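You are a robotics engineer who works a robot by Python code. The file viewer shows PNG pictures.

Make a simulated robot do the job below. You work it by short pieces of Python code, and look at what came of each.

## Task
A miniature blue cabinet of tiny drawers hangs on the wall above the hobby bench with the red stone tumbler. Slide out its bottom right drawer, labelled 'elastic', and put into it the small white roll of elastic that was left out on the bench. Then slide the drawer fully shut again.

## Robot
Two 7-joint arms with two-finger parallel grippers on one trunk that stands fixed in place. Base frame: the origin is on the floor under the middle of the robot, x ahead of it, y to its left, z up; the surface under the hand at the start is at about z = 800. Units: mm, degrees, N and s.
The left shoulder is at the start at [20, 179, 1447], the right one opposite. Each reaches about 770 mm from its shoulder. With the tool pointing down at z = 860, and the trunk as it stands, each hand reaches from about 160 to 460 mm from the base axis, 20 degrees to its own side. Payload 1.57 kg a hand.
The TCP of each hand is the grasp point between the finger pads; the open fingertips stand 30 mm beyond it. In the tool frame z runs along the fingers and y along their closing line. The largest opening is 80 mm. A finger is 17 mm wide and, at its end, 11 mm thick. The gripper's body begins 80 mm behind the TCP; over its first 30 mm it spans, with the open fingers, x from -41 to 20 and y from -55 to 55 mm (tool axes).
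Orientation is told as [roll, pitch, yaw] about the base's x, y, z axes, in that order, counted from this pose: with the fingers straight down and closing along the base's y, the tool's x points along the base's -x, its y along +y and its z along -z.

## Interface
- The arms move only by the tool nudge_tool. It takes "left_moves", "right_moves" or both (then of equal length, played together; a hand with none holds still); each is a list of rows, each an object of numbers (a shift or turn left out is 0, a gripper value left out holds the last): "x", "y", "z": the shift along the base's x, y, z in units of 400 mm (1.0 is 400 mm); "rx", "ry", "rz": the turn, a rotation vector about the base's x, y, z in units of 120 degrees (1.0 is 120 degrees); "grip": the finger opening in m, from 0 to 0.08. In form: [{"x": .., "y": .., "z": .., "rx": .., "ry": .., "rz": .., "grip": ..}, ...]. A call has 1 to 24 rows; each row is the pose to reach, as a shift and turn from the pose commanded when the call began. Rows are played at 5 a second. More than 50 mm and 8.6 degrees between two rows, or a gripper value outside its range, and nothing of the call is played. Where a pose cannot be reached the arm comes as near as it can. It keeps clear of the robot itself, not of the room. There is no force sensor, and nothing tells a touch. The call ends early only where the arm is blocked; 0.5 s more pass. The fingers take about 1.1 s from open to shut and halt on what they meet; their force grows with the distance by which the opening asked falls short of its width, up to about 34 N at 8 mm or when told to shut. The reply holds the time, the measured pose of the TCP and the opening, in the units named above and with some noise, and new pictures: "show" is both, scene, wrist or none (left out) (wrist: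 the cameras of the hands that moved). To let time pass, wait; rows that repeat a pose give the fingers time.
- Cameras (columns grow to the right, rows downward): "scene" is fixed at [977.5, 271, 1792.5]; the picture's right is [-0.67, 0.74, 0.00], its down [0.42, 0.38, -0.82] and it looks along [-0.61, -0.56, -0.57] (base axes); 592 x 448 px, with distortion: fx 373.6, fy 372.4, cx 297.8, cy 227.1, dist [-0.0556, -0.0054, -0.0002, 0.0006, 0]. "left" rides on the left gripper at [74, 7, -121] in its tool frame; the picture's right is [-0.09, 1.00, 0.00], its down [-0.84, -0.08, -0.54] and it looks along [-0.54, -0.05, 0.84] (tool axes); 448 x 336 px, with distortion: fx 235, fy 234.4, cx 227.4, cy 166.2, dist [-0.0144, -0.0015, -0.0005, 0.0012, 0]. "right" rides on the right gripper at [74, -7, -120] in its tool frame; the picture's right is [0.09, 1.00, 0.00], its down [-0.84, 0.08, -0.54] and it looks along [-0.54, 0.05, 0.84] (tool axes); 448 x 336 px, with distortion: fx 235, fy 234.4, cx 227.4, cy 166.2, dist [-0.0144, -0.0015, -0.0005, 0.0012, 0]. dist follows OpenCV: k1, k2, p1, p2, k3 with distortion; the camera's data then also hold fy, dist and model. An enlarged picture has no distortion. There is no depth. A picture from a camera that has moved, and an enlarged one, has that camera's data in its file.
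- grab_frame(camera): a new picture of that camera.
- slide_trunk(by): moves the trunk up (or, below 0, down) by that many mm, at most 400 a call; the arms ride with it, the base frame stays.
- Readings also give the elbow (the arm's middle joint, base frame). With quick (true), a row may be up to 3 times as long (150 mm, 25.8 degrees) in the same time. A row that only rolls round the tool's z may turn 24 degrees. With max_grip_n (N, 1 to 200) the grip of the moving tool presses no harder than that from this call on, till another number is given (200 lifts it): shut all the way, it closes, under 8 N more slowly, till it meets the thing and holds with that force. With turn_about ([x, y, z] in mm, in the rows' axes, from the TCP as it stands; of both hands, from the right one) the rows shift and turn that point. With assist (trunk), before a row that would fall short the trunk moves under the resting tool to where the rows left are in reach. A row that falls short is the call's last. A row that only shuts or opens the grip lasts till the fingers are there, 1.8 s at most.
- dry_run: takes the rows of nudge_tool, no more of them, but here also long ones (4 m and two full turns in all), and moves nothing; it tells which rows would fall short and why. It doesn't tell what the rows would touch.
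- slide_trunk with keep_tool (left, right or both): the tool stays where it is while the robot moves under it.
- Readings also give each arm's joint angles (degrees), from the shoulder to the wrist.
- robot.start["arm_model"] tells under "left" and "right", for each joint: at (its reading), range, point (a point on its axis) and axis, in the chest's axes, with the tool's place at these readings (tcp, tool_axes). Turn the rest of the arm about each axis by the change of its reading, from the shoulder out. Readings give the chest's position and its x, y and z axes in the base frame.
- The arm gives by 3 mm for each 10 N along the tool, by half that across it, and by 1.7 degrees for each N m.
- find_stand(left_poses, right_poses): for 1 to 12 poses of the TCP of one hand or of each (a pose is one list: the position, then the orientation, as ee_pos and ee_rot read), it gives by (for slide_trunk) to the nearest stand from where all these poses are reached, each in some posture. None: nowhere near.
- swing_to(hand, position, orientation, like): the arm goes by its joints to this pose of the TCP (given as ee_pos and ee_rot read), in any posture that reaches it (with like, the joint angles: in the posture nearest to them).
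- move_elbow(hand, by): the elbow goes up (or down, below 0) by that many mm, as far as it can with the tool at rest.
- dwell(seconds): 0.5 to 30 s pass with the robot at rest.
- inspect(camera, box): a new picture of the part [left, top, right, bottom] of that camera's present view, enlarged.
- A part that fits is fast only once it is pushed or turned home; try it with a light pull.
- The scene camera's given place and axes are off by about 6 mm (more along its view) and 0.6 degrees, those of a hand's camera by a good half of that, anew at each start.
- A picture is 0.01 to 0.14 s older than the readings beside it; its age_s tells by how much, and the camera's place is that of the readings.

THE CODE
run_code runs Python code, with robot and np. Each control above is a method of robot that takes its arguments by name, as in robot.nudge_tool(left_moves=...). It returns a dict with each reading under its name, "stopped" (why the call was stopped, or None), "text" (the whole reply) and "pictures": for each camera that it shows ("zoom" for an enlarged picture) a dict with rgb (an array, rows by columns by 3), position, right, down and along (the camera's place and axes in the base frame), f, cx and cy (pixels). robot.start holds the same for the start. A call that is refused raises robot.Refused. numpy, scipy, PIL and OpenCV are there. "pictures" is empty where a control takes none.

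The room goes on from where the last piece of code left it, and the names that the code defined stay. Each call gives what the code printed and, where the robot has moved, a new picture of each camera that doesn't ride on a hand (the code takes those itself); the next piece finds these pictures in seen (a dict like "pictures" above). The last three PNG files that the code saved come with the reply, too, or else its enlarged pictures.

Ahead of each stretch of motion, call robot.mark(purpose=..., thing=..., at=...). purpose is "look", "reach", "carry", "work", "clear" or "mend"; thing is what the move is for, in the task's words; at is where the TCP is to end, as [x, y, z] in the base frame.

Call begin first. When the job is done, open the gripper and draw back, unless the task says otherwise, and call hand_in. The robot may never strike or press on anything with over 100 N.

Request:
begin()

```text
The code runs in /workdir/runs/start0.
time_s: 0.0
left_ee_pos: [339.4, -15.4, 1565.4]
left_ee_rot: [0.1, 0.1, 0.0]
left_grip_width: 80.1
left_joint angles: [132.2, 9.0, -83.8, 67.3, -53.2, 115.2, -110.7]
left_elbow: [232.8, 199.4, 1644.9]
right_ee_pos: [219.7, -258.3, 1538.0]
right_ee_rot: [0.1, 0.0, 0.0]
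right_grip_width: 79.8
right_joint angles: [11.6, 131.8, 28.1, 109.4, -34.8, 106.0, -145.5]
right_elbow: [6.8, -390.5, 1654.9]
trunk travel left (down, up): [-500.0, 70.0]
chest position: [0.4, -0.9, 1446.3]
chest axes: [[1.0, 0.0, 0.0], [0.0, 1.0, 0.0], [0.0, 0.0, 1.0]]
at 0 s; pictures: scene
```

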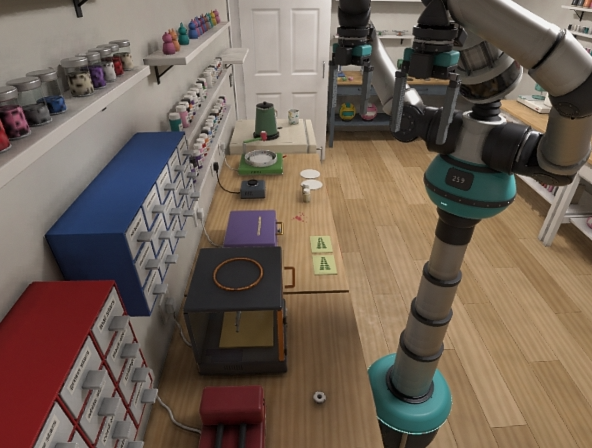

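```python
from PIL import Image
print(robot.start.keys())
print(robot.start['arm_model'])
for c in ['scene','left','right']:
    r=robot.grab_frame(camera=c)
    p=r['pictures'][c]
    print(c,{k:v for k,v in p.items() if k!='rgb'})
    im=Image.fromarray(p['rgb']); im=im.resize((im.width*2,im.height*2),Image.LANCZOS); im.save(f'{c}.png')
```

```text
dict_keys(['stopped', 'text', 'time_s', 'left_ee_pos', 'left_ee_rot', 'left_grip_width', 'left_joint angles', 'left_elbow', 'right_ee_pos', 'right_ee_rot', 'right_grip_width', 'right_joint angles', 'right_elbow', 'trunk travel left (down, up)', 'chest position', 'chest axes', 'pictures', 'arm_model'])
{'left': {'at': [132.24, 8.96, -83.8, 67.35, -53.2, 115.16, -110.7], 'range': [[-66.0, 170.0], [-23.0, 147.0], [-147.0, 147.0], [2.0, 144.0], [-164.0, 164.0], [-115.0, 115.0], [-172.0, 172.0]], 'point': [[20.0, 113.2, 0.0], [20.0, 179.2, 0.0], [83.9, 192.8, 58.0], [234.1, 196.8, 198.6], [280.4, 138.7, 250.5], [338.9, -15.9, 328.3], [338.9, -16.0, 273.3]], 'axis': [[0.0, -1.0, 0.0], [-0.6722, 0.0, 0.7403], [-0.7313, -0.1557, -0.664], [0.6808, -0.1066, -0.7247], [-0.3205, 0.8463, -0.4256], [0.9352, 0.3541, -0.0002], [0.0, 0.0005, 1.0]], 'slides': [False, False, False, False, False, False, False], 'tcp': [338.9, -16.0, 118.3], 'tool_axes': [[-1.0, -0.0006, 0.0], [-0.0006, 1.0, -0.0005], [0.0, -0.0005, -1.0]]}, 'right': {'at': [11.64, 131.81, 28.13, 109.38, -34.8, 106.0, -145.53], 'range': [[-66.0, 170.0], [-23.0, 147.0], [-147.0, 147.0], [2.0, 144.0], [-164.0, 164.0], [-115.0, 115.0], [-172.0, 172.0]], 'point': [[20.0, -113.2, 0.0], [20.0, -179.2, 0.0], [8.3, -244.3, 57.0], [3.3, -387.4, 204.9], [75.3, -357.5, 251.0], [220.2, -258.1, 301.4], [220.2, -258.1, 246.4]], 'axis': [[0.0, -1.0, 0.0], [-0.9794, 0.0, -0.2017], [-0.1345, -0.7453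, 0.653], [-0.5944, 0.5879, 0.5486], [0.7925, 0.5439, 0.2758], [-0.5658, 0.8245, 0.0001], [0.0001, 0.0002, -1.0]], 'slides': [False, False, False, False, False, False, False], 'tcp': [220.2, -258.1, 91.4], 'tool_axes': [[-1.0, 0.0002, -0.0001], [0.0002, 1.0, 0.0002], [0.0001, 0.0002, -1.0]]}}
scene {'position': array([ 977.5,  271. , 1792.5]), 'right': array([-0.6749,  0.7379,  0.    ]), 'down': array([ 0.4172,  0.3815, -0.8249]), 'along': array([-0.6087, -0.5567, -0.5653]), 'f': 373.6, 'cx': 297.8, 'cy': 227.1, 'fy': 372.4, 'dist': array([-0.0556, -0.0054, -0.0002,  0.0006,  0.    ]), 'model': 'radial', 'age_s': 0.029}
left {'position': array([ 265.4,   -8.9, 1685.9]), 'right': array([ 0.0905,  0.9959, -0.0018]), 'down': array([ 0.8368, -0.0751,  0.5424]), 'along': array([ 0.54  , -0.0506, -0.8402]), 'f': 235.0, 'cx': 227.4, 'cy': 166.2, 'fy': 234.4, 'dist': array([-0.0144, -0.0015, -0.0005,  0.0012,  0.    ]), 'model': 'radial', 'age_s': 0.031}
right {'position': array([ 148. , -265.9, 1658.8]), 'right': array([-0.0914,  0.9958, -0.0017]), 'down': array([0.837 , 0.0778, 0.5415]), 'along': array([ 0.5393,  0.0481, -0.8407]), 'f': 235.0, 'cx': 227.4, 'cy': 166.2, 'fy': 234.4, 'dist': array([-0.0144, -0.0015, -0.0005,  0.0012,  0.    ]), 'model': 'radial', 'age_s': 0.021}
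at 0 s; pictures: scene.png, left.png, right.png
```

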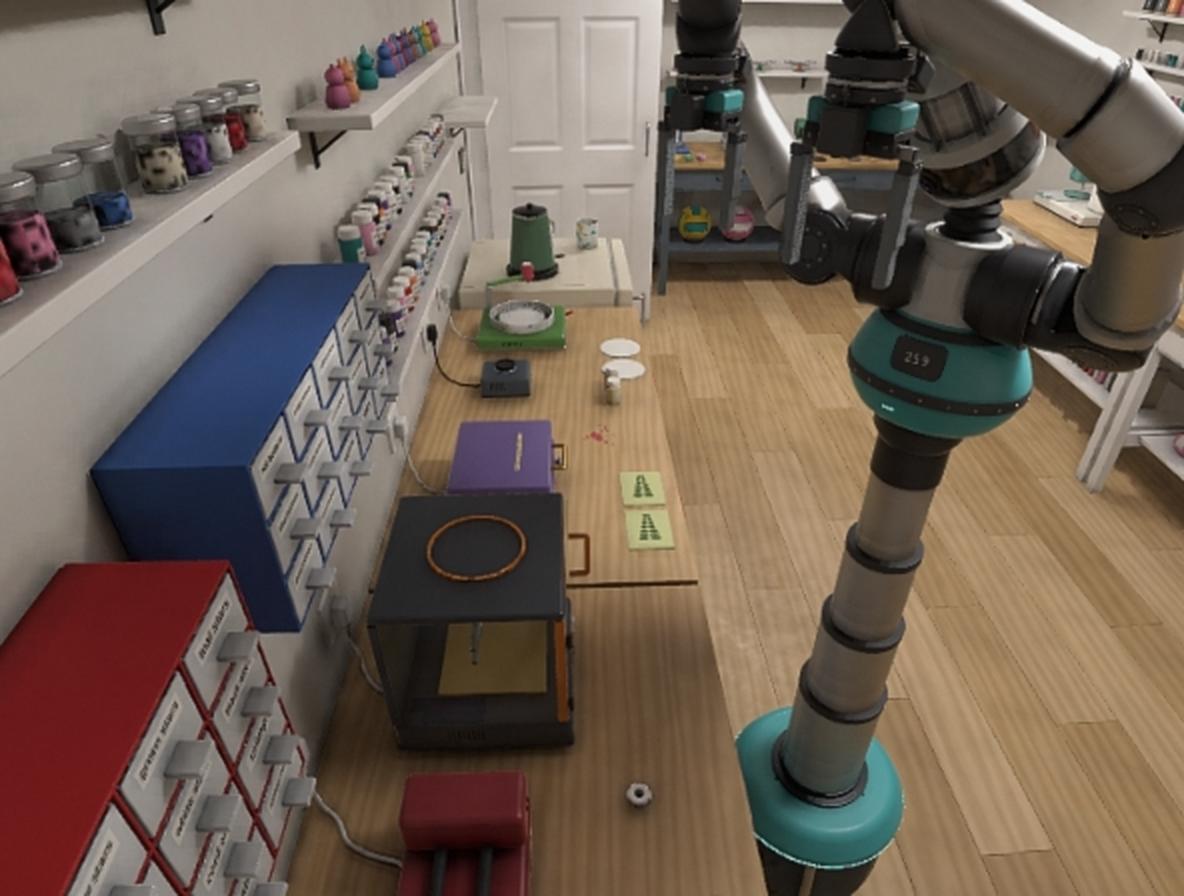

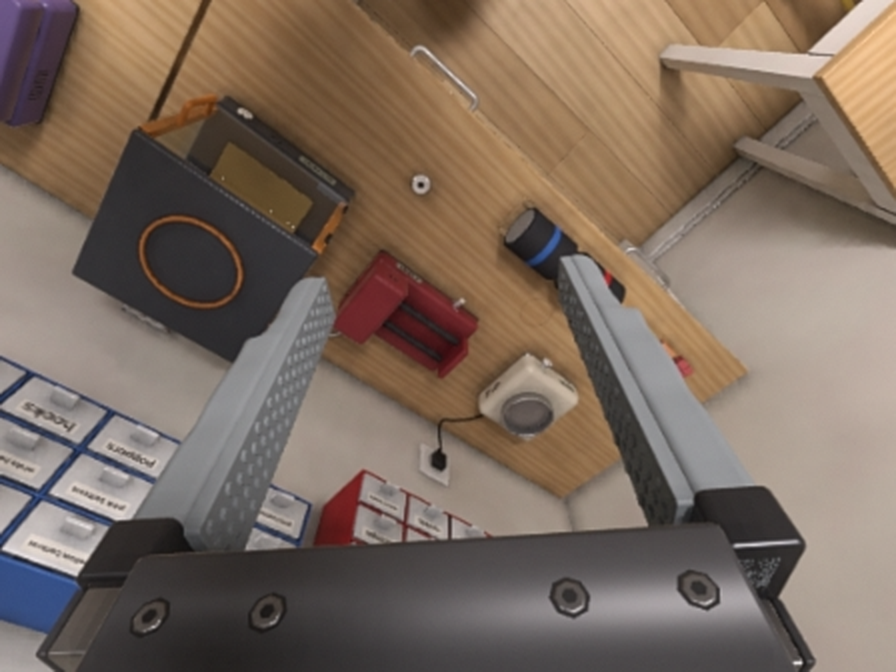

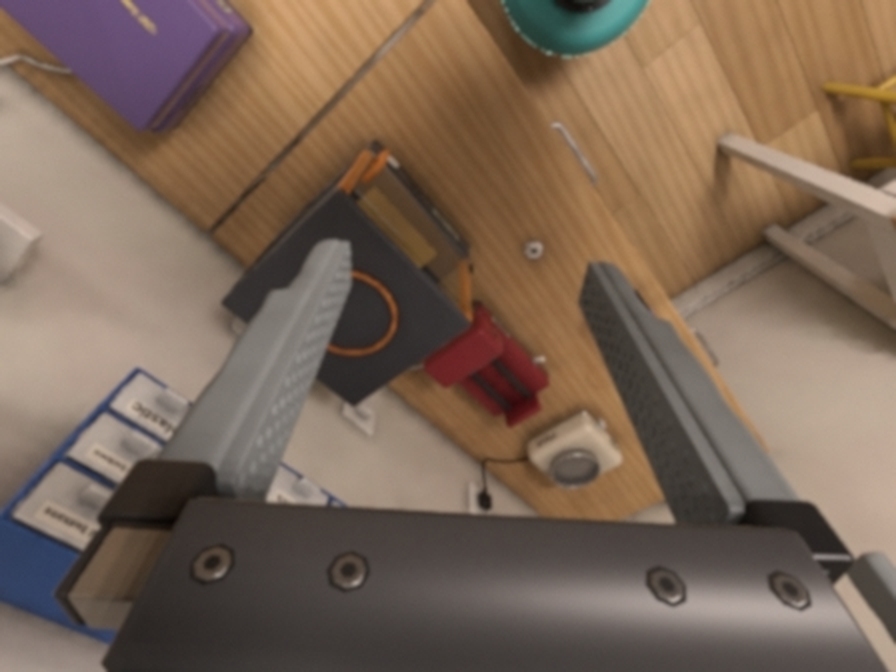

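```python
import cv2
def zoom(cam,box,name=None):
    r=robot.inspect(camera=cam,box=box)
    p=r['pictures']['zoom']
    if name: Image.fromarray(p['rgb']).save(name)
    return p
z1=zoom('scene',[110,120,230,330],'z1.png')
z2=zoom('scene',[280,370,360,430],'z2.png')
z3=zoom('right',[0,160,180,320],'z3.png')
for z in (z1,z2,z3): print(z['rgb'].shape,{k:v for k,v in z.items() if k!='rgb'})
```

```text
(450, 592, 3) {'position': array([ 977.5,  271. , 1792.5]), 'right': array([-0.6749,  0.7379,  0.    ]), 'down': array([ 0.4172,  0.3815, -0.8249]), 'along': array([-0.6087, -0.5567, -0.5653]), 'f': 782.5, 'cx': 567.9, 'cy': 229.6, 'age_s': 0.029}
(450, 592, 3) {'position': array([ 977.5,  271. , 1792.5]), 'right': array([-0.6749,  0.7379,  0.    ]), 'down': array([ 0.4172,  0.3815, -0.8249]), 'along': array([-0.6087, -0.5567, -0.5653]), 'f': 2671.4, 'cx': 134.6, 'cy': -1033.9, 'age_s': 0.029}
(333, 448, 3) {'position': array([ 148. , -265.9, 1658.8]), 'right': array([-0.0914,  0.9958, -0.0017]), 'down': array([0.837 , 0.0778, 0.5415]), 'along': array([ 0.5393,  0.0481, -0.8407]), 'f': 474.5, 'cx': 480.7, 'cy': 12.5, 'age_s': 0.021}
at 0 s; pictures: z1.png, z2.png, z3.png
```

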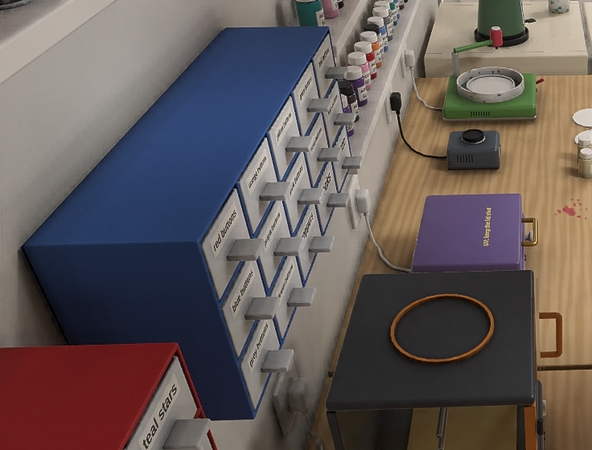

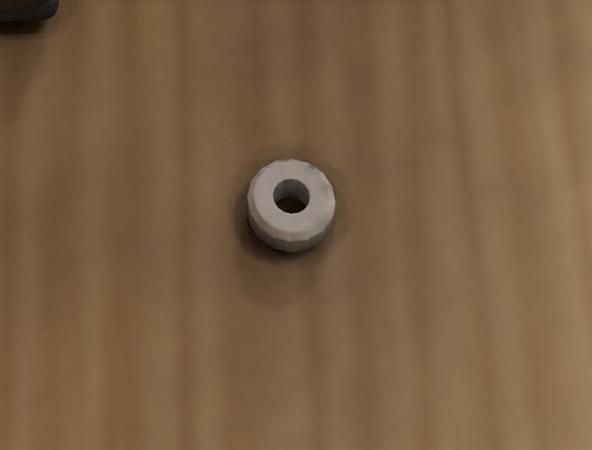

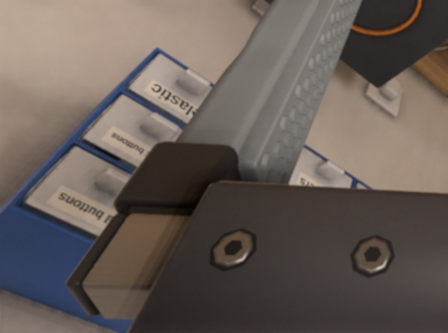

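```python
z4=zoom('scene',[165,160,225,230],'z4.png')
z5=zoom('right',[40,170,120,230],'z5.png')
z6=zoom('left',[0,160,180,320],'z6.png')
for z in (z4,z5,z6): print(z['rgb'].shape,{k:v for k,v in z.items() if k!='rgb'})
for n in ['z4','z5','z6']:
    im=Image.open(n+'.png'); im.resize((im.width*2,im.height*2),Image.LANCZOS).save(n+'.png')
```

```text
(450, 592, 3) {'position': array([ 977.5,  271. , 1792.5]), 'right': array([-0.6749,  0.7379,  0.    ]), 'down': array([ 0.4172,  0.3815, -0.8249]), 'along': array([-0.6087, -0.5567, -0.5653]), 'f': 2375.6, 'cx': 954.2, 'cy': 431.8, 'age_s': 0.029}
(333, 448, 3) {'position': array([ 148. , -265.9, 1658.8]), 'right': array([-0.0914,  0.9958, -0.0017]), 'down': array([0.837 , 0.0778, 0.5415]), 'along': array([ 0.5393,  0.0481, -0.8407]), 'f': 1280.2, 'cx': 1035.8, 'cy': -20.9, 'age_s': 0.021}
(333, 448, 3) {'position': array([ 265.4,   -8.9, 1685.9]), 'right': array([ 0.0905,  0.9959, -0.0018]), 'down': array([ 0.8368, -0.0751,  0.5424]), 'along': array([ 0.54  , -0.0506, -0.8402]), 'f': 474.5, 'cx': 480.7, 'cy': 12.5, 'age_s': 0.031}
at 0 s; pictures: z4.png, z5.png, z6.png
```

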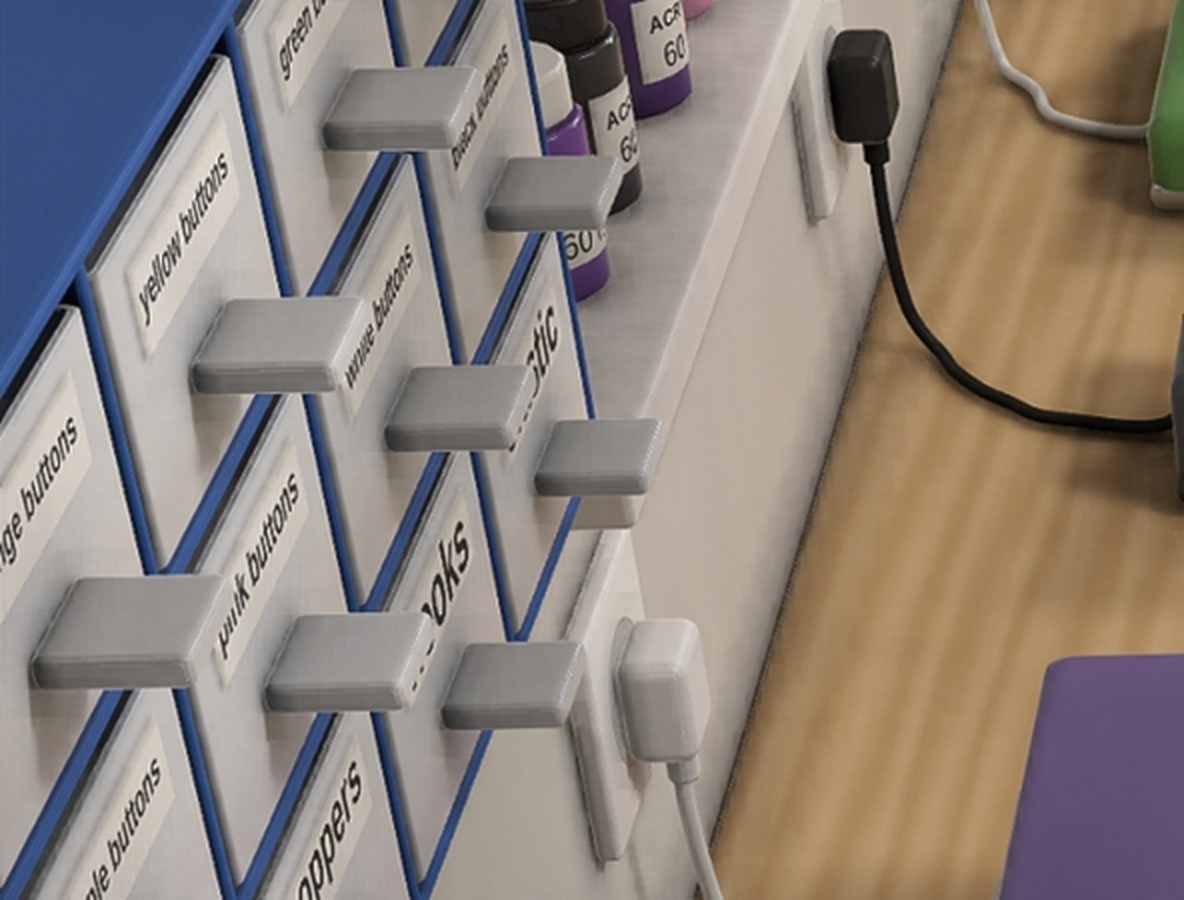

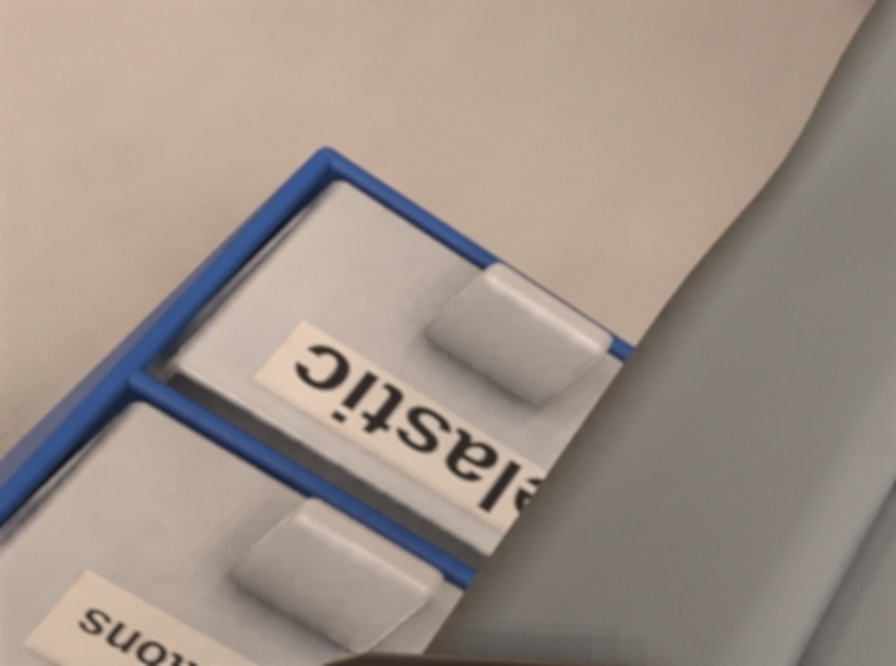

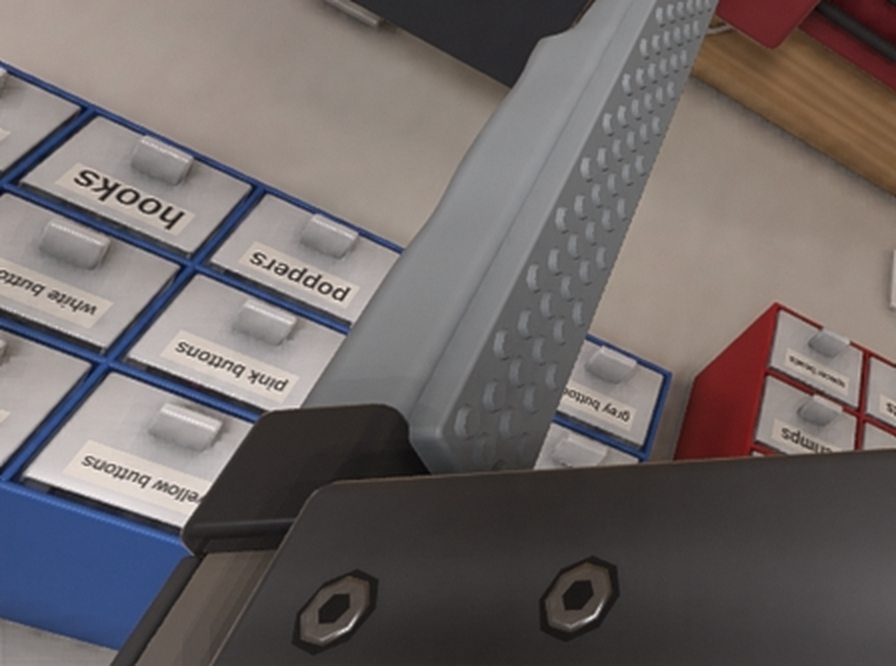

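```python
np.set_printoptions(precision=1,suppress=True)
def ray(p,u,v,s=1):
    u=(u+0.5)/s-0.5; v=(v+0.5)/s-0.5
    if 'dist' in p and p['dist'] is not None:
        K=np.array([[p['f'],0,p['cx']],[0,p.get('fy',p['f']),p['cy']],[0,0,1]])
        x,y=cv2.undistortPoints(np.array([[[u,v]]],float),K,np.array(p['dist']))[0,0]
    else:
        x=(u-p['cx'])/p['f']; y=(v-p['cy'])/p['f']
    d=x*np.array(p['right'])+y*np.array(p['down'])+np.array(p['along'])
    return np.array(p['position'],float),d/np.linalg.norm(d)
def tri(*rays):
    A=np.zeros((3,3));b=np.zeros(3)
    for o,d in rays:
        M=np.eye(3)-np.outer(d,d);A+=M;b+=M@o
    X=np.linalg.solve(A,b)
    return X,np.array([np.linalg.norm(np.cross(X-o,d)) for o,d in rays])
def atz(r,z):
    o,d=r; return o+d*(z-o[2])/d[2]
def proj(p,X):
    X=np.atleast_2d(X)-p['position']
    c=np.stack([X@p['right'],X@p['down'],X@p['along']],1)
    K=np.array([[p['f'],0,p['cx']],[0,p.get('fy',p['f']),p['cy']],[0,0,1]])
    d=np.array(p['dist']) if 'dist' in p else np.zeros(5)
    return cv2.projectPoints(c,np.zeros(3),np.zeros(3),K,d)[0][:,0]
S=robot.grab_frame(camera='scene')['pictures']['scene']
L0=robot.grab_frame(camera='left')['pictures']['left']
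R0=robot.grab_frame(camera='right')['pictures']['right']
print('h front right',tri(ray(z4,659,420,2),ray(z5,493,268,2)))
print('h front left',tri(ray(z4,643,476,2),ray(z5,610,343,2)))
print('h rear right',tri(ray(z4,562,420,2),ray(z5,428,330,2)))
print('h rear left',tri(ray(z4,537,476,2),ray(z5,537,405,2)))
print('hooks front right',tri(ray(z4,584,643,2),ray(z6,141,138,2)))
print('hooks front left',tri(ray(z4,561,708,2),ray(z6,193,159,2)))
print('elastic/hooks bottom junction',tri(ray(z4,519,640,2),ray(z6,88,108,2)))
print('hooks/poppers bottom junction',tri(ray(z4,420,897,2),ray(z6,260,187,2)))
print('junction2',tri(ray(z4,362,608,2),ray(z6,188,265,2)))
print('cab bottom left',tri(ray(z1,254,419),ray(z6,671,373,2)))
print('roll',tri(ray(z2,291,195),ray(L0,421,184,2),ray(R0,534,249,2)))
```

```text
h front right (array([ 489.5, -540.4, 1284. ]), array([4.4, 4.4]))
h front left (array([ 506.5, -522.1, 1284.2]), array([4.4, 4.4]))
h rear right (array([ 504.8, -555. , 1285.2]), array([3.8, 3.8]))
h rear left (array([ 522.6, -538.4, 1285.3]), array([3.6, 3.6]))
hooks front right (array([ 553.8, -481.8, 1286.1]), array([1.7, 1.7]))
hooks front left (array([ 571.5, -463.2, 1285.9]), array([0.8, 0.8]))
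elastic/hooks bottom junction (array([ 545.3, -523.3, 1265.8]), array([1.8, 1.8]))
hooks/poppers bottom junction (array([ 611.9, -458.5, 1264.1]), array([1.6, 1.6]))
junction2 (array([ 610.6, -458.1, 1328.1]), array([0.1, 0.1]))
cab bottom left (array([ 811.5, -263.6, 1256.9]), array([1.6, 1.6]))
roll (array([495.8, -87.6, 798.3]), array([2.9, 9.3, 7.5]))
at 0 s; pictures: none, as the robot has not moved
```

```python
def zoom2(cam,box,name,s=2):
    p=zoom(cam,box)
    im=Image.fromarray(p['rgb']); im.resize((im.width*s,im.height*s),Image.LANCZOS).save(name)
    return p
z7=zoom2('scene',[40,215,180,325],'z7.png')
z8=zoom2('scene',[120,120,220,200],'z8.png')
z9=zoom2('left',[170,60,250,120],'z9.png')
```

```text
at 0 s; pictures: z7.png, z8.png, z9.png
```

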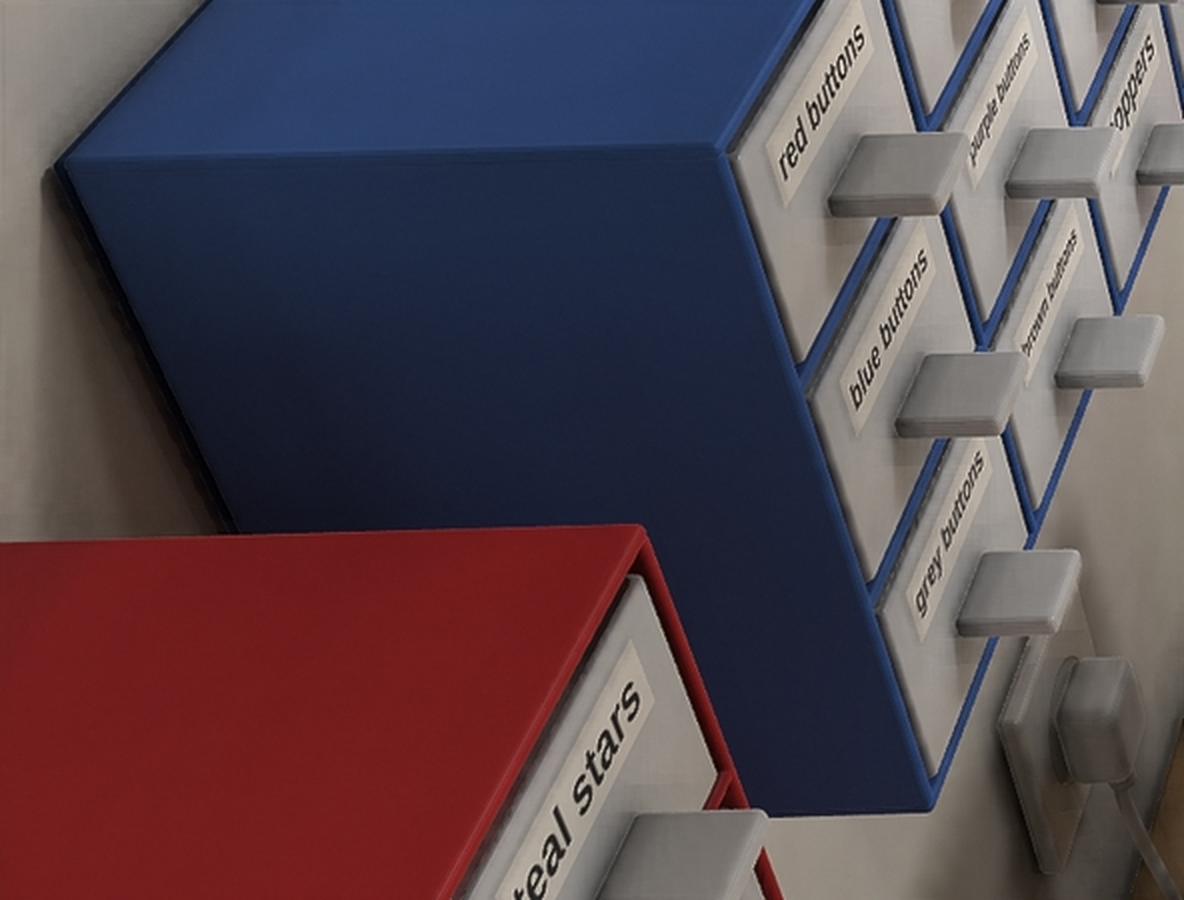

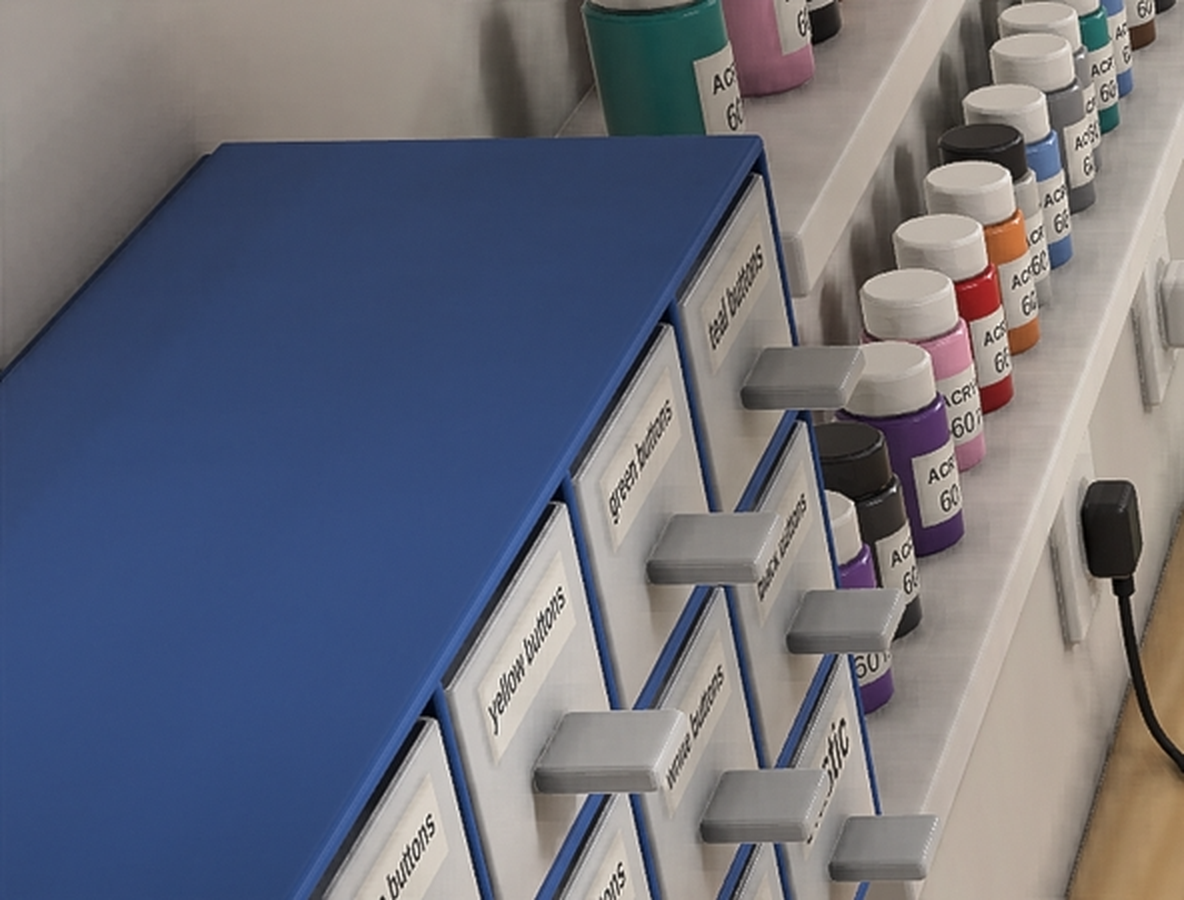

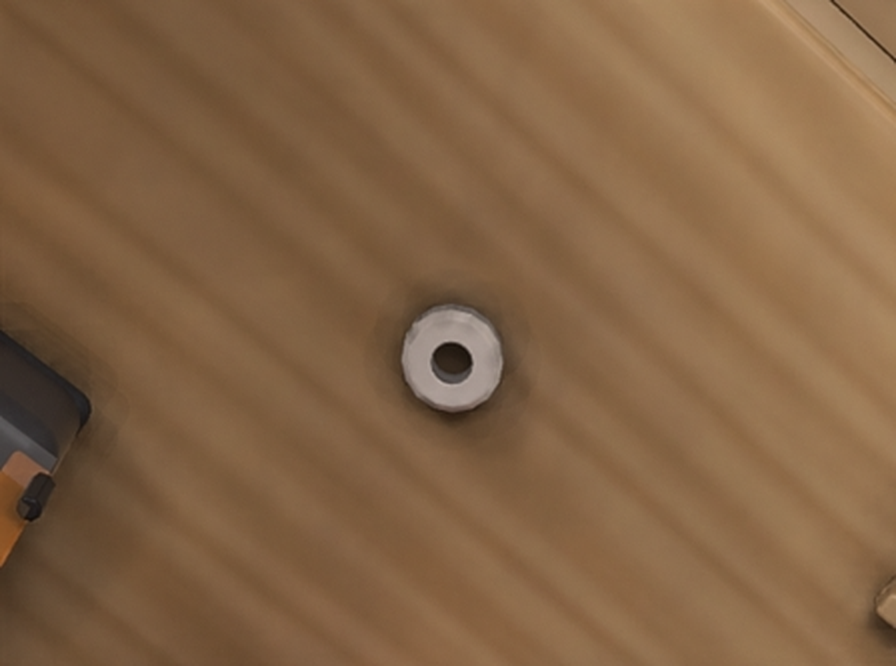

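```python
from scipy.optimize import least_squares
from scipy.spatial.transform import Rotation as Rot
z10=zoom2('right',[230,100,300,150],'z10.png')
def corr(p,e):
    q=dict(p); R=Rot.from_rotvec(np.radians(e[3:6])).as_matrix()
    q['position']=p['position']+e[:3]
    for k in ('right','down','along'): q[k]=R@p[k]
    return q
names=['ox','oy','oz','th','W','H','t','D','hw','hd','hz','rx','ry','rz']
x0=np.array([478,-590,1260,44,93,64,4,150,26,22,24,496,-88,815.])
def cab(x,a,n,z):
    th=np.radians(x[3]); A=np.array([np.cos(th),np.sin(th),0]); N=np.array([-np.sin(th),np.cos(th),0])
    return x[:3]+a*A+n*N+np.array([0,0,z])
# origin: centre of bottom right frame junction
def J(i,j): return lambda x: cab(x,i*x[4],0,j*x[5])
def C(i,j,d=0): return lambda x: cab(x,i*5*x[4]+(2*i-1)*x[6]/2,-d*x[7],j*3*x[5]+(2*j-1)*x[6]/2)
def Hd(i,j,side,front): return lambda x: cab(x,(i+.5)*x[4]+side*x[8]/2,front*x[9],j*x[5]+x[10])
RL=lambda x:x[11:14]
obs=[('s',z4,2,519,640,J(1,0)),('s',z4,2,420,897,J(2,0)),('s',z4,2,362,608,J(2,1)),('s',z4,2,466,366,J(1,1)),('s',z4,2,158,574,J(2,2)),
('s',z7,2,931,810,C(1,0)),('s',z7,2,718,148,C(1,1)),('s',z7,2,66,158,C(1,1,1)),('s',z8,2,761,137,C(0,1)),('s',z8,2,220,144,C(0,1,1)),
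('s',z7,2,869,597,J(5,1)),('s',z7,2,801,380,J(5,2)),('s',z7,2,1032,530,J(4,0)),
('s',z4,2,660,420,Hd(0,0,-1,1)),('s',z4,2,644,476,Hd(0,0,1,1)),('s',z4,2,536,477,Hd(0,0,1,0)),('s',z4,2,560,420,Hd(0,0,-1,0)),
('s',z4,2,585,642,Hd(1,0,-1,1)),('s',z4,2,561,708,Hd(1,0,1,1)),
('s',z7,2,1080,550,Hd(4,0,-1,1)),('s',z7,2,1053,620,Hd(4,0,1,1)),('s',z7,2,957,621,Hd(4,0,1,0)),
('s',z7,2,968,132,Hd(4,2,-1,1)),('s',z7,2,935,198,Hd(4,2,1,1)),('s',z7,2,829,201,Hd(4,2,1,0)),
('r',z5,2,326,147,C(0,0)),('r',z5,2,132,380,J(0,1)),('r',z5,2,488,272,Hd(0,0,-1,1)),('r',z5,2,609,347,Hd(0,0,1,1)),('r',z5,2,424,330,Hd(0,0,-1,0)),('r',z5,2,540,408,Hd(0,0,1,0)),
('r',z5,2,306,505,Hd(0,1,-1,1)),('r',z5,2,441,581,Hd(0,1,1,1)),
('l',z6,2,88,108,J(1,0)),('l',z6,2,260,187,J(2,0)),('l',z6,2,188,265,J(2,1)),('l',z6,2,103,360,J(2,2)),('l',z6,2,671,372,C(1,0)),('l',z6,2,3,185,J(1,1)),
('l',z6,2,141,138,Hd(1,0,-1,1)),('l',z6,2,193,159,Hd(1,0,1,1)),
('s',z2,1,291,195,RL),('l',z9,2,452,362,RL),('r',R0,2,534,250,RL)]
def res(v):
    x=v[:14]; E={'s':v[14:20],'l':v[20:26],'r':v[26:32]}
    out=[]
    for c,p,s,u,w,f in obs:
        q=proj(corr(p,E[c]),f(x))[0]
        sig=max(p['f']*0.0015,0.7)
        out+=list((q-np.array([(u+.5)/s-.5,(w+.5)/s-.5]))/sig)
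    out+=list(E['s']/np.array([5,5,5,.4,.4,.4]))+list(E['l']/np.array([2.5,2.5,2.5,.25,.25,.25]))+list(E['r']/np.array([2.5,2.5,2.5,.25,.25,.25]))
    return np.array(out)
sol=least_squares(res,np.r_[x0,np.zeros(18)],loss='soft_l1')
cov=np.linalg.inv(sol.jac.T@sol.jac)
for n_,v_,s_ in zip(names,sol.x,np.sqrt(np.diag(cov))): print(n_,round(v_,2),round(s_,2))
np.set_printoptions(precision=2,suppress=True)
print(sol.x[14:].reshape(3,6)); print(res(sol.x)[:-18].reshape(-1,2).T)
X=sol.x[:14]; Es=sol.x[14:20]; El=sol.x[20:26]; Er=sol.x[26:32]
print('handle front centre top',Hd(0,0,0,1)(X))
```

```text
ox 485.91 3.66
oy -587.38 5.83
oz 1258.52 4.65
th 45.07 0.31
W 92.27 0.7
H 61.91 0.61
t 4.78 1.24
D 126.47 1.38
hw 25.43 0.58
hd 23.88 0.55
hz 21.54 0.68
rx 502.52 3.35
ry -86.85 4.04
rz 799.68 8.51
[[-1.76 -0.17 -9.08 -0.15 -0.01  0.31]
 [ 0.61  2.22 -0.09  0.44 -0.02  0.1 ]
 [-0.18 -2.12  1.35 -0.03 -0.33 -0.53]]
[[ -0.41   0.04  -0.14  -0.15  19.48   0.49  -0.71  -0.07  -0.05   0.1
    0.4   -0.07   0.92   0.63  -0.06  -0.74  -0.85  -0.12  -0.18   0.02
    0.19  -0.76   0.42   0.49  -0.7   -0.09  -0.41   0.88  -0.28   0.36
    0.36  -0.24  -0.44   3.09   0.31   1.64   1.07  -0.58  -2.44  -0.48
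   -2.6   -0.14   0.13  -0.17]
 [  1.11   0.13   2.45   3.08 -34.14  -1.57  -1.43  -0.06  -1.43  -1.16
   -0.11   0.72  -1.94  -0.11   0.16   0.36   0.23  -0.08   0.13  -0.95
   -0.36   0.09   1.31   1.57   1.53   0.09  -1.17  -0.03   0.21   0.63
   -0.56  -0.16   0.66   0.6   -0.19  -0.18   0.2    0.92  -0.9   -0.52
    0.6   -0.02  -0.33   0.6 ]]
handle front centre top [ 501.58 -537.85 1280.06]
at 0 s; pictures: z10.png
```

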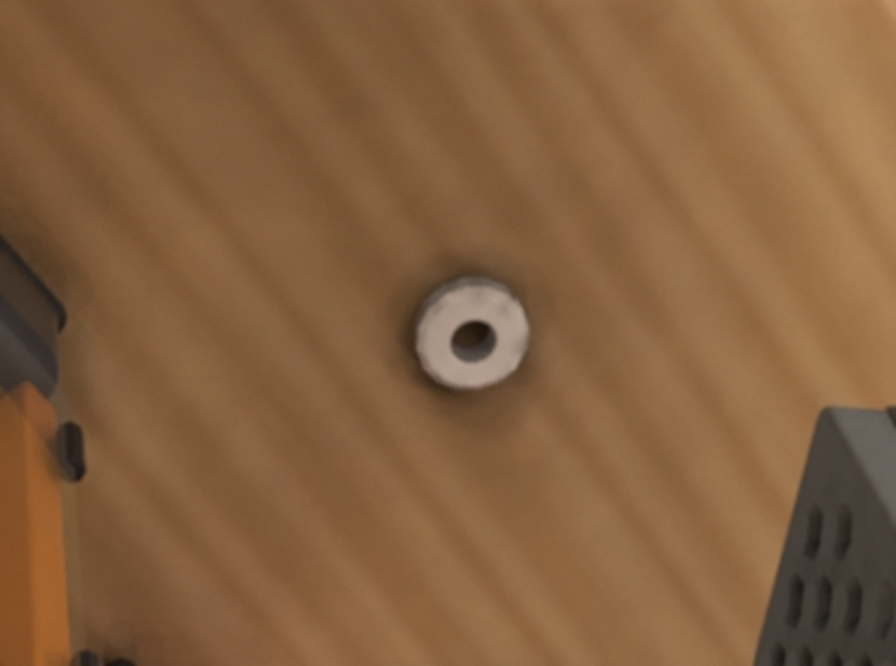

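```python
np.set_printoptions(precision=1,suppress=True)
A=np.array([1,1,0])/2**.5; N=np.array([-1,1,0])/2**.5; Z=np.array([0,0,1.])
def w(P): P=np.array(P); return np.array([P@A,P@N,P[2]])
def b(a,n,z): return a*A+n*N+z*Z
Sc=corr(S,Es); Lc=corr(L0,El); Rc=corr(R0,Er)
def T(*o):
    P,e=tri(*[ray(p,u,v,2) for p,u,v in o]); return w(P),e
print('printer top front-left',T((Sc,566,616),(Lc,320,256),(Rc,470,326)))
print('printer top front-right',T((Sc,562,494),(Lc,137,129),(Rc,337,190)))
print('printer top back-right',T((Sc,398,497),(Lc,74,274),(Rc,223,302)))
print('printer top back-left',T((Sc,368,625),(Rc,352,404)))
print('printer bottom front-left',T((Sc,573,743),(Lc,355,198),(Rc,470,250)))
print('printer handle',T((Sc,588,570),(Lc,190,103),(Rc,368,152)))
print('tumbler',T((Sc,525,775),(Lc,398,268)))
print('bench seam at wall',T((Sc,378,588),(Rc,212,232)))
print('bench front',w(atz(ray(Sc,697,582,2),790)),w(atz(ray(Sc,752,890,2),790)))
print('roll',w(X[11:14]),'handle',w(Hd(0,0,0,1)(X)))
for nm,p,wd in (('s',z2,88),('l',z9,50.5),('r',z10,56.5)):
    print(nm,wd/p['f']*((X[11:14]-p['position'])@p['along']))
AM=robot.start['arm_model']['right']
ax=np.array(AM['axis']);pt=np.array(AM['point']);q0=np.array(AM['at']);rng=np.array(AM['range'])
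R_t0=np.array(AM['tool_axes']).T
def fk(q,chest=1446.3,full=False):
    R=np.eye(3);t=np.zeros(3);P=[]
    for i in range(7):
        P.append(R@pt[i]+t)
        Ri=Rot.from_rotvec(ax[i]/np.linalg.norm(ax[i])*np.radians(q[i]-q0[i])).as_matrix()
        t=t+R@(pt[i]-Ri@pt[i]);R=R@Ri
    c=np.array([0,0,chest])
    if full: return np.array(P)+c
    return R@np.array(AM['tcp'])+t+c,R@R_t0
D0=np.diag([-1.,1,-1])
def Rof(rpy): return Rot.from_euler('xyz',rpy,degrees=True).as_matrix()@D0
def rpy(R): return Rot.from_matrix(R@D0).as_euler('xyz',degrees=True)
def ik(p,R,qi,chest=1446.3,wq=0.02):
    def f(q):
        P,Rq=fk(q,chest)
        return np.r_[P-p,200*Rot.from_matrix(Rq@R.T).as_rotvec(),wq*(q-qi)]
    s=least_squares(f,np.clip(qi,rng[:,0]+2.1,rng[:,1]-2.1),bounds=(rng[:,0]+2,rng[:,1]-2))
    return s.x,np.linalg.norm(s.fun[:6])
print(fk(q0))
```

```text
printer top front-left (array([ 210.2, -514.7, 1076. ]), array([2.5, 0.7, 2.7]))
printer top front-right (array([ -51.2, -516.9, 1071.7]), array([0.9, 2.1, 1.5]))
printer top back-right (array([ -50.7, -770. , 1071.6]), array([4.2, 0.6, 3.8]))
printer top back-left (array([ 206.7, -769. , 1065.7]), array([1.8, 1.8]))
printer bottom front-left (array([ 211.4, -510.7,  804.9]), array([1.9, 2.9, 1.6]))
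printer handle (array([ -50.1, -492.7,  924.3]), array([18.1, 14.2,  4. ]))
tumbler (array([ 334.7, -554.3,  902.6]), array([18.2, 18.2]))
bench seam at wall (array([-139.4, -869.7,  794.9]), array([0.5, 0.5]))
bench front [-136.7 -270.1  790. ] [ 431.4 -282.6  790. ]
roll [ 293.9 -416.8  799.7] handle [ -25.6 -735.  1280.1]
s 34.57463080062197
l 34.273676441089876
r 34.678036795259544
(array([ 220.2, -258.1, 1537.7]), array([[-1.,  0.,  0.],
       [ 0.,  1.,  0.],
       [-0.,  0., -1.]]))
at 0 s; pictures: none, as the robot has not moved
```

```python
def Rt(tilt,yaw=-45): return Rof([0,-tilt,yaw])
def tcp_from_tip(tip,R): return tip-30*R[:,2]
def track(qs,p0,R0_,p1,R1,chest=1446.3,n=12):
    rv=Rot.from_matrix(R1@R0_.T).as_rotvec(); q=qs
    for s in np.linspace(0,1,n+1)[1:]:
        q,e=ik(p0+(p1-p0)*s,Rot.from_rotvec(rv*s).as_matrix()@R0_,q,chest)
    return q,e
p_s,R_s=fk(q0)
for tilt in (60,75,90):
    R=Rt(tilt); p=tcp_from_tip(b(-25.6,-759+8,1274),R)
    q,e=track(q0,p_s,R_s,p,R); print(tilt,p,q,round(e,2),w(fk(q,full=True)[3]))
    q2,e=track(q,p,R,p+75*N,R); print('  pulled',q2,round(e,2))
    rv=Rot.from_matrix(R@R_s.T).as_rotvec()/np.radians(120); d=(p-p_s)/400
    print(robot.dry_run(right_moves=[dict(x=d[0],y=d[1],z=d[2],rx=rv[0],ry=rv[1],rz=rv[2])])['text'])
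for dz in (0,-100,-150,-200,-250):
    for yaw in (0,-20):
        R=Rt(30,yaw); p=tcp_from_tip(np.array([502,-87,800.]),R)
        q,e=ik(p,R,np.array([20,40,20,70,0,50,-90.]),1446+dz); print(dz,yaw,'pick',q,round(e,1),w(fk(q,1446+dz,True)[3]))
    R=Rt(30); p=tcp_from_tip(b(-25.6,-759+32,1268),R)
    q,e=ik(p,R,q2,1446+dz); print(dz,'place',q,round(e,1))
    q,e=ik(p-90*R[:,2],R,q,1446+dz); print(dz,'above',q,round(e,1))
z11=zoom2('scene',[380,20,480,150],'z11.png')
```

```text
60 [ 494.6 -530.8 1289. ] [ -44.4  114.7   18.1   96.7 -147.2   52.   -74.1] 0.01 [-219.3 -403.1 1520.2]
  pulled [ -33.1  106.4   13.   116.7 -152.7   67.7  -73.3] 0.0
every row is in reach
75 [ 492.4 -528.6 1281.8] [ 119.3   68.8 -145.    97.9 -162.    63.8  -68.9] 24.31 [-218.3 -410.9 1485. ]
  pulled [ 123.1   73.6 -145.   116.4 -162.    80.   -69.1] 32.43
right hand would fall short: row 1 (row 1: joint 5 at its end (1 is at the shoulder); short by 33.0 mm and 6.0 degrees; another posture of the arm reaches the last pose; with assist the robot looks for a place from which the rows are in reach)
90 [ 491.7 -527.9 1274. ] [ -64.   145.    -3.1   94.6 -162.    75.8  -16.4] 21.37 [ -71.8 -419.7 1525.1]
  pulled [ -60.5  145.    -2.1  113.  -162.    91.7  -14.4] 20.2
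right hand would fall short: row 1 (row 1: joint 5 at its end (1 is at the shoulder); short by 111.0 mm and 23.0 degrees; another posture of the arm reaches the last pose; with assist the robot looks for a place from which the rows are in reach)
0 0 pick [ 34.  -10.9  19.5  11.7 -44.  -15.8  23.7] 12.5 [  49.4 -237.7 1222.4]
0 -20 pick [  38.2  -17.7   73.9   11.5   55.1   18.4 -112.4] 23.3 [  61.  -225.8 1226.3]
0 place [ -49.9  116.3   36.    76.5  -94.9   59.5 -123. ] 0.0
0 above [ -34.4  112.6   37.2   87.7  -97.    75.1 -120.7] 0.0
-100 0 pick [ 16.6 -21.   15.   64.6 -22.  -47.7  -5. ] 0.0 [  30.5 -146.  1090.8]
-100 -20 pick [  19.2  -21.     8.    57.6  140.9   49.7 -147.6] 0.0 [  40.8 -151.8 1097.1]
-100 place [ -43.1  119.    43.4   69.9  -91.3   73.2 -131.7] 0.0
-100 above [ -31.3  119.7   45.1   75.5  -90.8   85.9 -130. ] 0.0
-150 0 pick [  13.6  -12.6   -4.3   76.7  162.    61.8 -170. ] 9.5 [   0.6 -161.  1026.9]
-150 -20 pick [  16.1  -21.     2.4   71.8  145.6   61.2 -152. ] 0.0 [  33.2 -140.5 1042.3]
-150 place [ -42.   122.4   48.1   63.1  -89.8   79.4 -136.7] 0.0
-150 above [ -31.8  125.    49.6   65.7  -88.8   91.  -135.8] 0.0
-200 0 pick [  13.8  -12.5   -7.    86.8  162.    72.3 -170. ] 12.4 [   1.6 -160.8  977.3]
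-200 -20 pick [  15.7  -21.    -1.3   82.3  147.6   71.6 -155. ] 0.0 [  33.  -138.   992.2]
-200 place [ -42.3  127.5   53.2   52.8  -88.9   85.3 -142.9] 0.1
-200 above [ -33.6  132.    54.4   51.7  -88.1   95.8 -143.4] 0.0
-250 0 pick [  15.8  -12.4   -9.1   94.6  162.    82.3 -170. ] 14.7 [   8.2 -167.   930.8]
-250 -20 pick [  17.3  -21.    -4.    90.3  148.4   81.3 -157.3] 0.0 [  38.7 -141.8  945.5]
-250 place [ -44.5  135.7   59.2   35.7  -89.4   90.8 -152.3] 0.1
-250 above [ -38.6  144.8   59.5   24.4  -89.2  100.3 -158. ] 0.0
at 0 s; pictures: scene, z11.png
```

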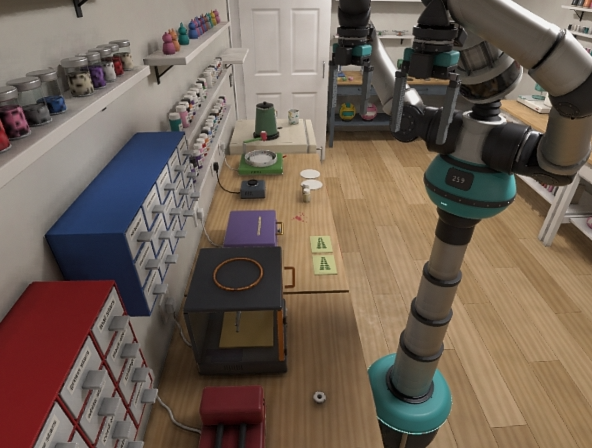

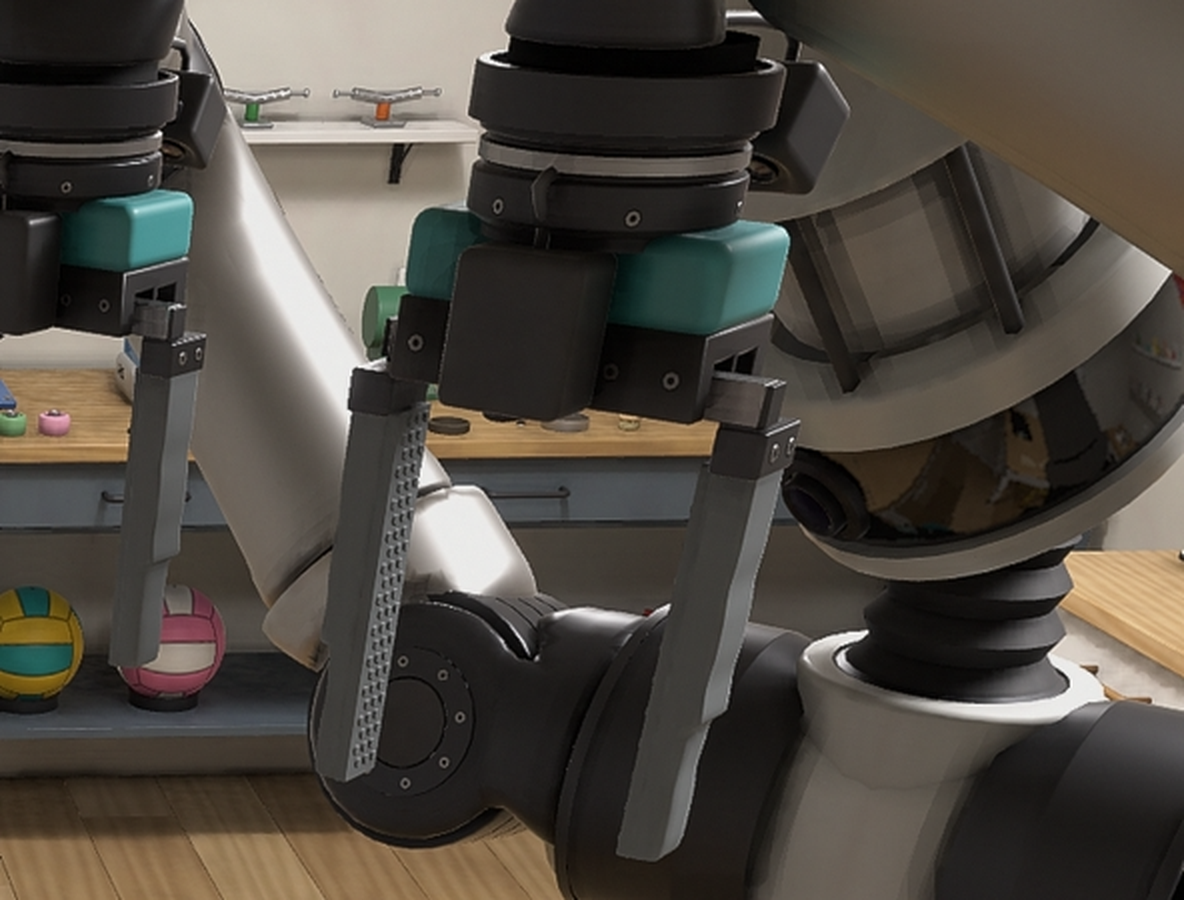

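```python
def row(p,R,p0,R0_,g=None):
    rv=Rot.from_matrix(R@R0_.T).as_rotvec()/np.radians(120); d=(p-p0)/400
    r=dict(x=float(d[0]),y=float(d[1]),z=float(d[2]),rx=float(rv[0]),ry=float(rv[1]),rz=float(rv[2]))
    if g is not None: r['grip']=float(g)/1000
    return r
for th,dz,yaw in ((55,-150,-10),(55,-200,-10),(55,-200,-30),(55,-250,-10)):
    Rh=Rt(th); ph=tcp_from_tip(b(-25.6,-759+9,1273),Rh)
    Rp=Rt(30,yaw); pp=tcp_from_tip(np.array([505,-87,800.]),Rp)-dz*Z
    Rd=Rt(30); pd=tcp_from_tip(b(-25.6,-759+32,1268),Rd)-dz*Z
    seq=[(ph+60*N+40*Z,Rh),(ph,Rh),(ph+75*N,Rh),(ph+110*N+20*Z,Rh),(b(200,-420,1170-dz),Rt(35,yaw)),(pp+100*Z,Rp),(pp,Rp),(pp+100*Z,Rp),(b(200,-420,1170-dz),Rt(30,yaw)),(pd+140*N+110*Z,Rd),(pd-90*Rd[:,2],Rd),(pd,Rd),(pd-90*Rd[:,2],Rd),(ph+120*N+(30-dz)*Z,Rh),(ph+75*N-dz*Z,Rh),(ph-dz*Z,Rh)]
    print(th,dz,yaw,robot.dry_run(right_moves=[row(p,R,p_s,R_s) for p,R in seq])['text'])
    q=q0;pa,Ra=p_s,R_s
    if dz==-200 and yaw==-10:
      for p,R in seq:
        q,e=track(q,pa,Ra,p,R,n=6);pa,Ra=p,R; print('  ',q,round(e,1),w(fk(q,full=True)[3]))
z12=zoom2('right',[135,105,195,150],'z12.png')
z13=zoom2('right',[275,115,335,160],'z13.png')
```

```text
55 -150 -10 right hand would fall short: row 6, 7, 8, 9 (row 6: joint 1, 2 at its end (1 is at the shoulder); short by 148.0 mm and 3.0 degrees; another posture of the arm reaches the last pose; with assist the robot looks for a place from which the rows are in reach)
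55 -200 -10 right hand would fall short: row 6, 7, 8, 9 (row 6: joint 1, 2 at its end (1 is at the shoulder); short by 115.0 mm and 3.0 degrees; another posture of the arm reaches the last pose; with assist the robot looks for a place from which the rows are in reach)
   [ -22.8  110.9    9.8  111.3 -136.4   62.7  -84.1] 0.0 [-255.9 -379.9 1535.3]
   [ -41.9  116.9   16.    94.2 -137.    48.5  -80.5] 0.0 [-214.  -401.8 1531.4]
   [ -28.9  109.1   10.1  114.7 -143.8   63.9  -76.8] 0.0 [-254.7 -385.7 1520.1]
   [ -18.1  106.1    5.5  123.6 -142.5   71.9  -78.8] 0.0 [-272.7 -375.4 1516.5]
   [-33.8 142.6  43.4 122.9 -94.   58.9 -91.7] 0.0 [-118.8 -362.8 1636.9]
   [ -64.   145.    36.3  114.7 -126.7   36.1  -73.2] 85.9 [ -56.2 -414.1 1534.5]
   [ -64.   145.    25.6  114.8 -139.5   25.5  -62.4] 151.7 [ -59.7 -415.9 1531. ]
   [ -64.   145.    36.3  114.7 -126.7   36.1  -73.2] 85.9 [ -56.2 -414.1 1534.5]
   [-47.7 135.4  61.2 118.7 -93.1  73.1 -98.7] 0.0 [-120.6 -397.1 1587.3]
   [ -22.7  126.2   60.4   75.1  -88.8  109.7 -128.1] 0.0 [-207.2 -358.3 1617.7]
   [ -35.3  131.2   58.6   51.8  -91.    97.3 -143.4] 0.0 [-162.  -378.9 1609.1]
   [ -44.   126.7   57.4   52.8  -91.6   86.6 -142.9] 0.0 [-164.8 -398.6 1574.6]
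   [ -35.3  131.2   58.6   51.8  -91.    97.3 -143.4] 0.0 [-162.  -378.9 1609.1]
   [ -24.1  105.9   54.9  111.7 -118.5   95.8 -111.6] 0.0 [-266.3 -374.4 1532.7]
   [ -29.2  105.4   52.   105.2 -122.4   86.6 -113.2] 0.0 [-262.  -380.1 1524. ]
   [ -37.   112.6   51.3   84.6 -119.3   72.7 -120.6] 0.0 [-230.4 -391.2 1541.3]
55 -200 -30 right hand would fall short: row 5, 6, 7, 8, 9 (row 5: the arm would meet the other arm; short by 15.0 mm and 1.0 degrees; another posture of the arm reaches the last pose; with assist the robot looks for a place from which the rows are in reach)
55 -250 -10 right hand would fall short: row 6, 7, 8, 9 (row 6: joint 1, 2 at its end (1 is at the shoulder); short by 85.0 mm and 2.0 degrees; another posture of the arm reaches the last pose; with assist the robot looks for a place from which the rows are in reach)
at 0 s; pictures: scene, z12.png, z13.png
```

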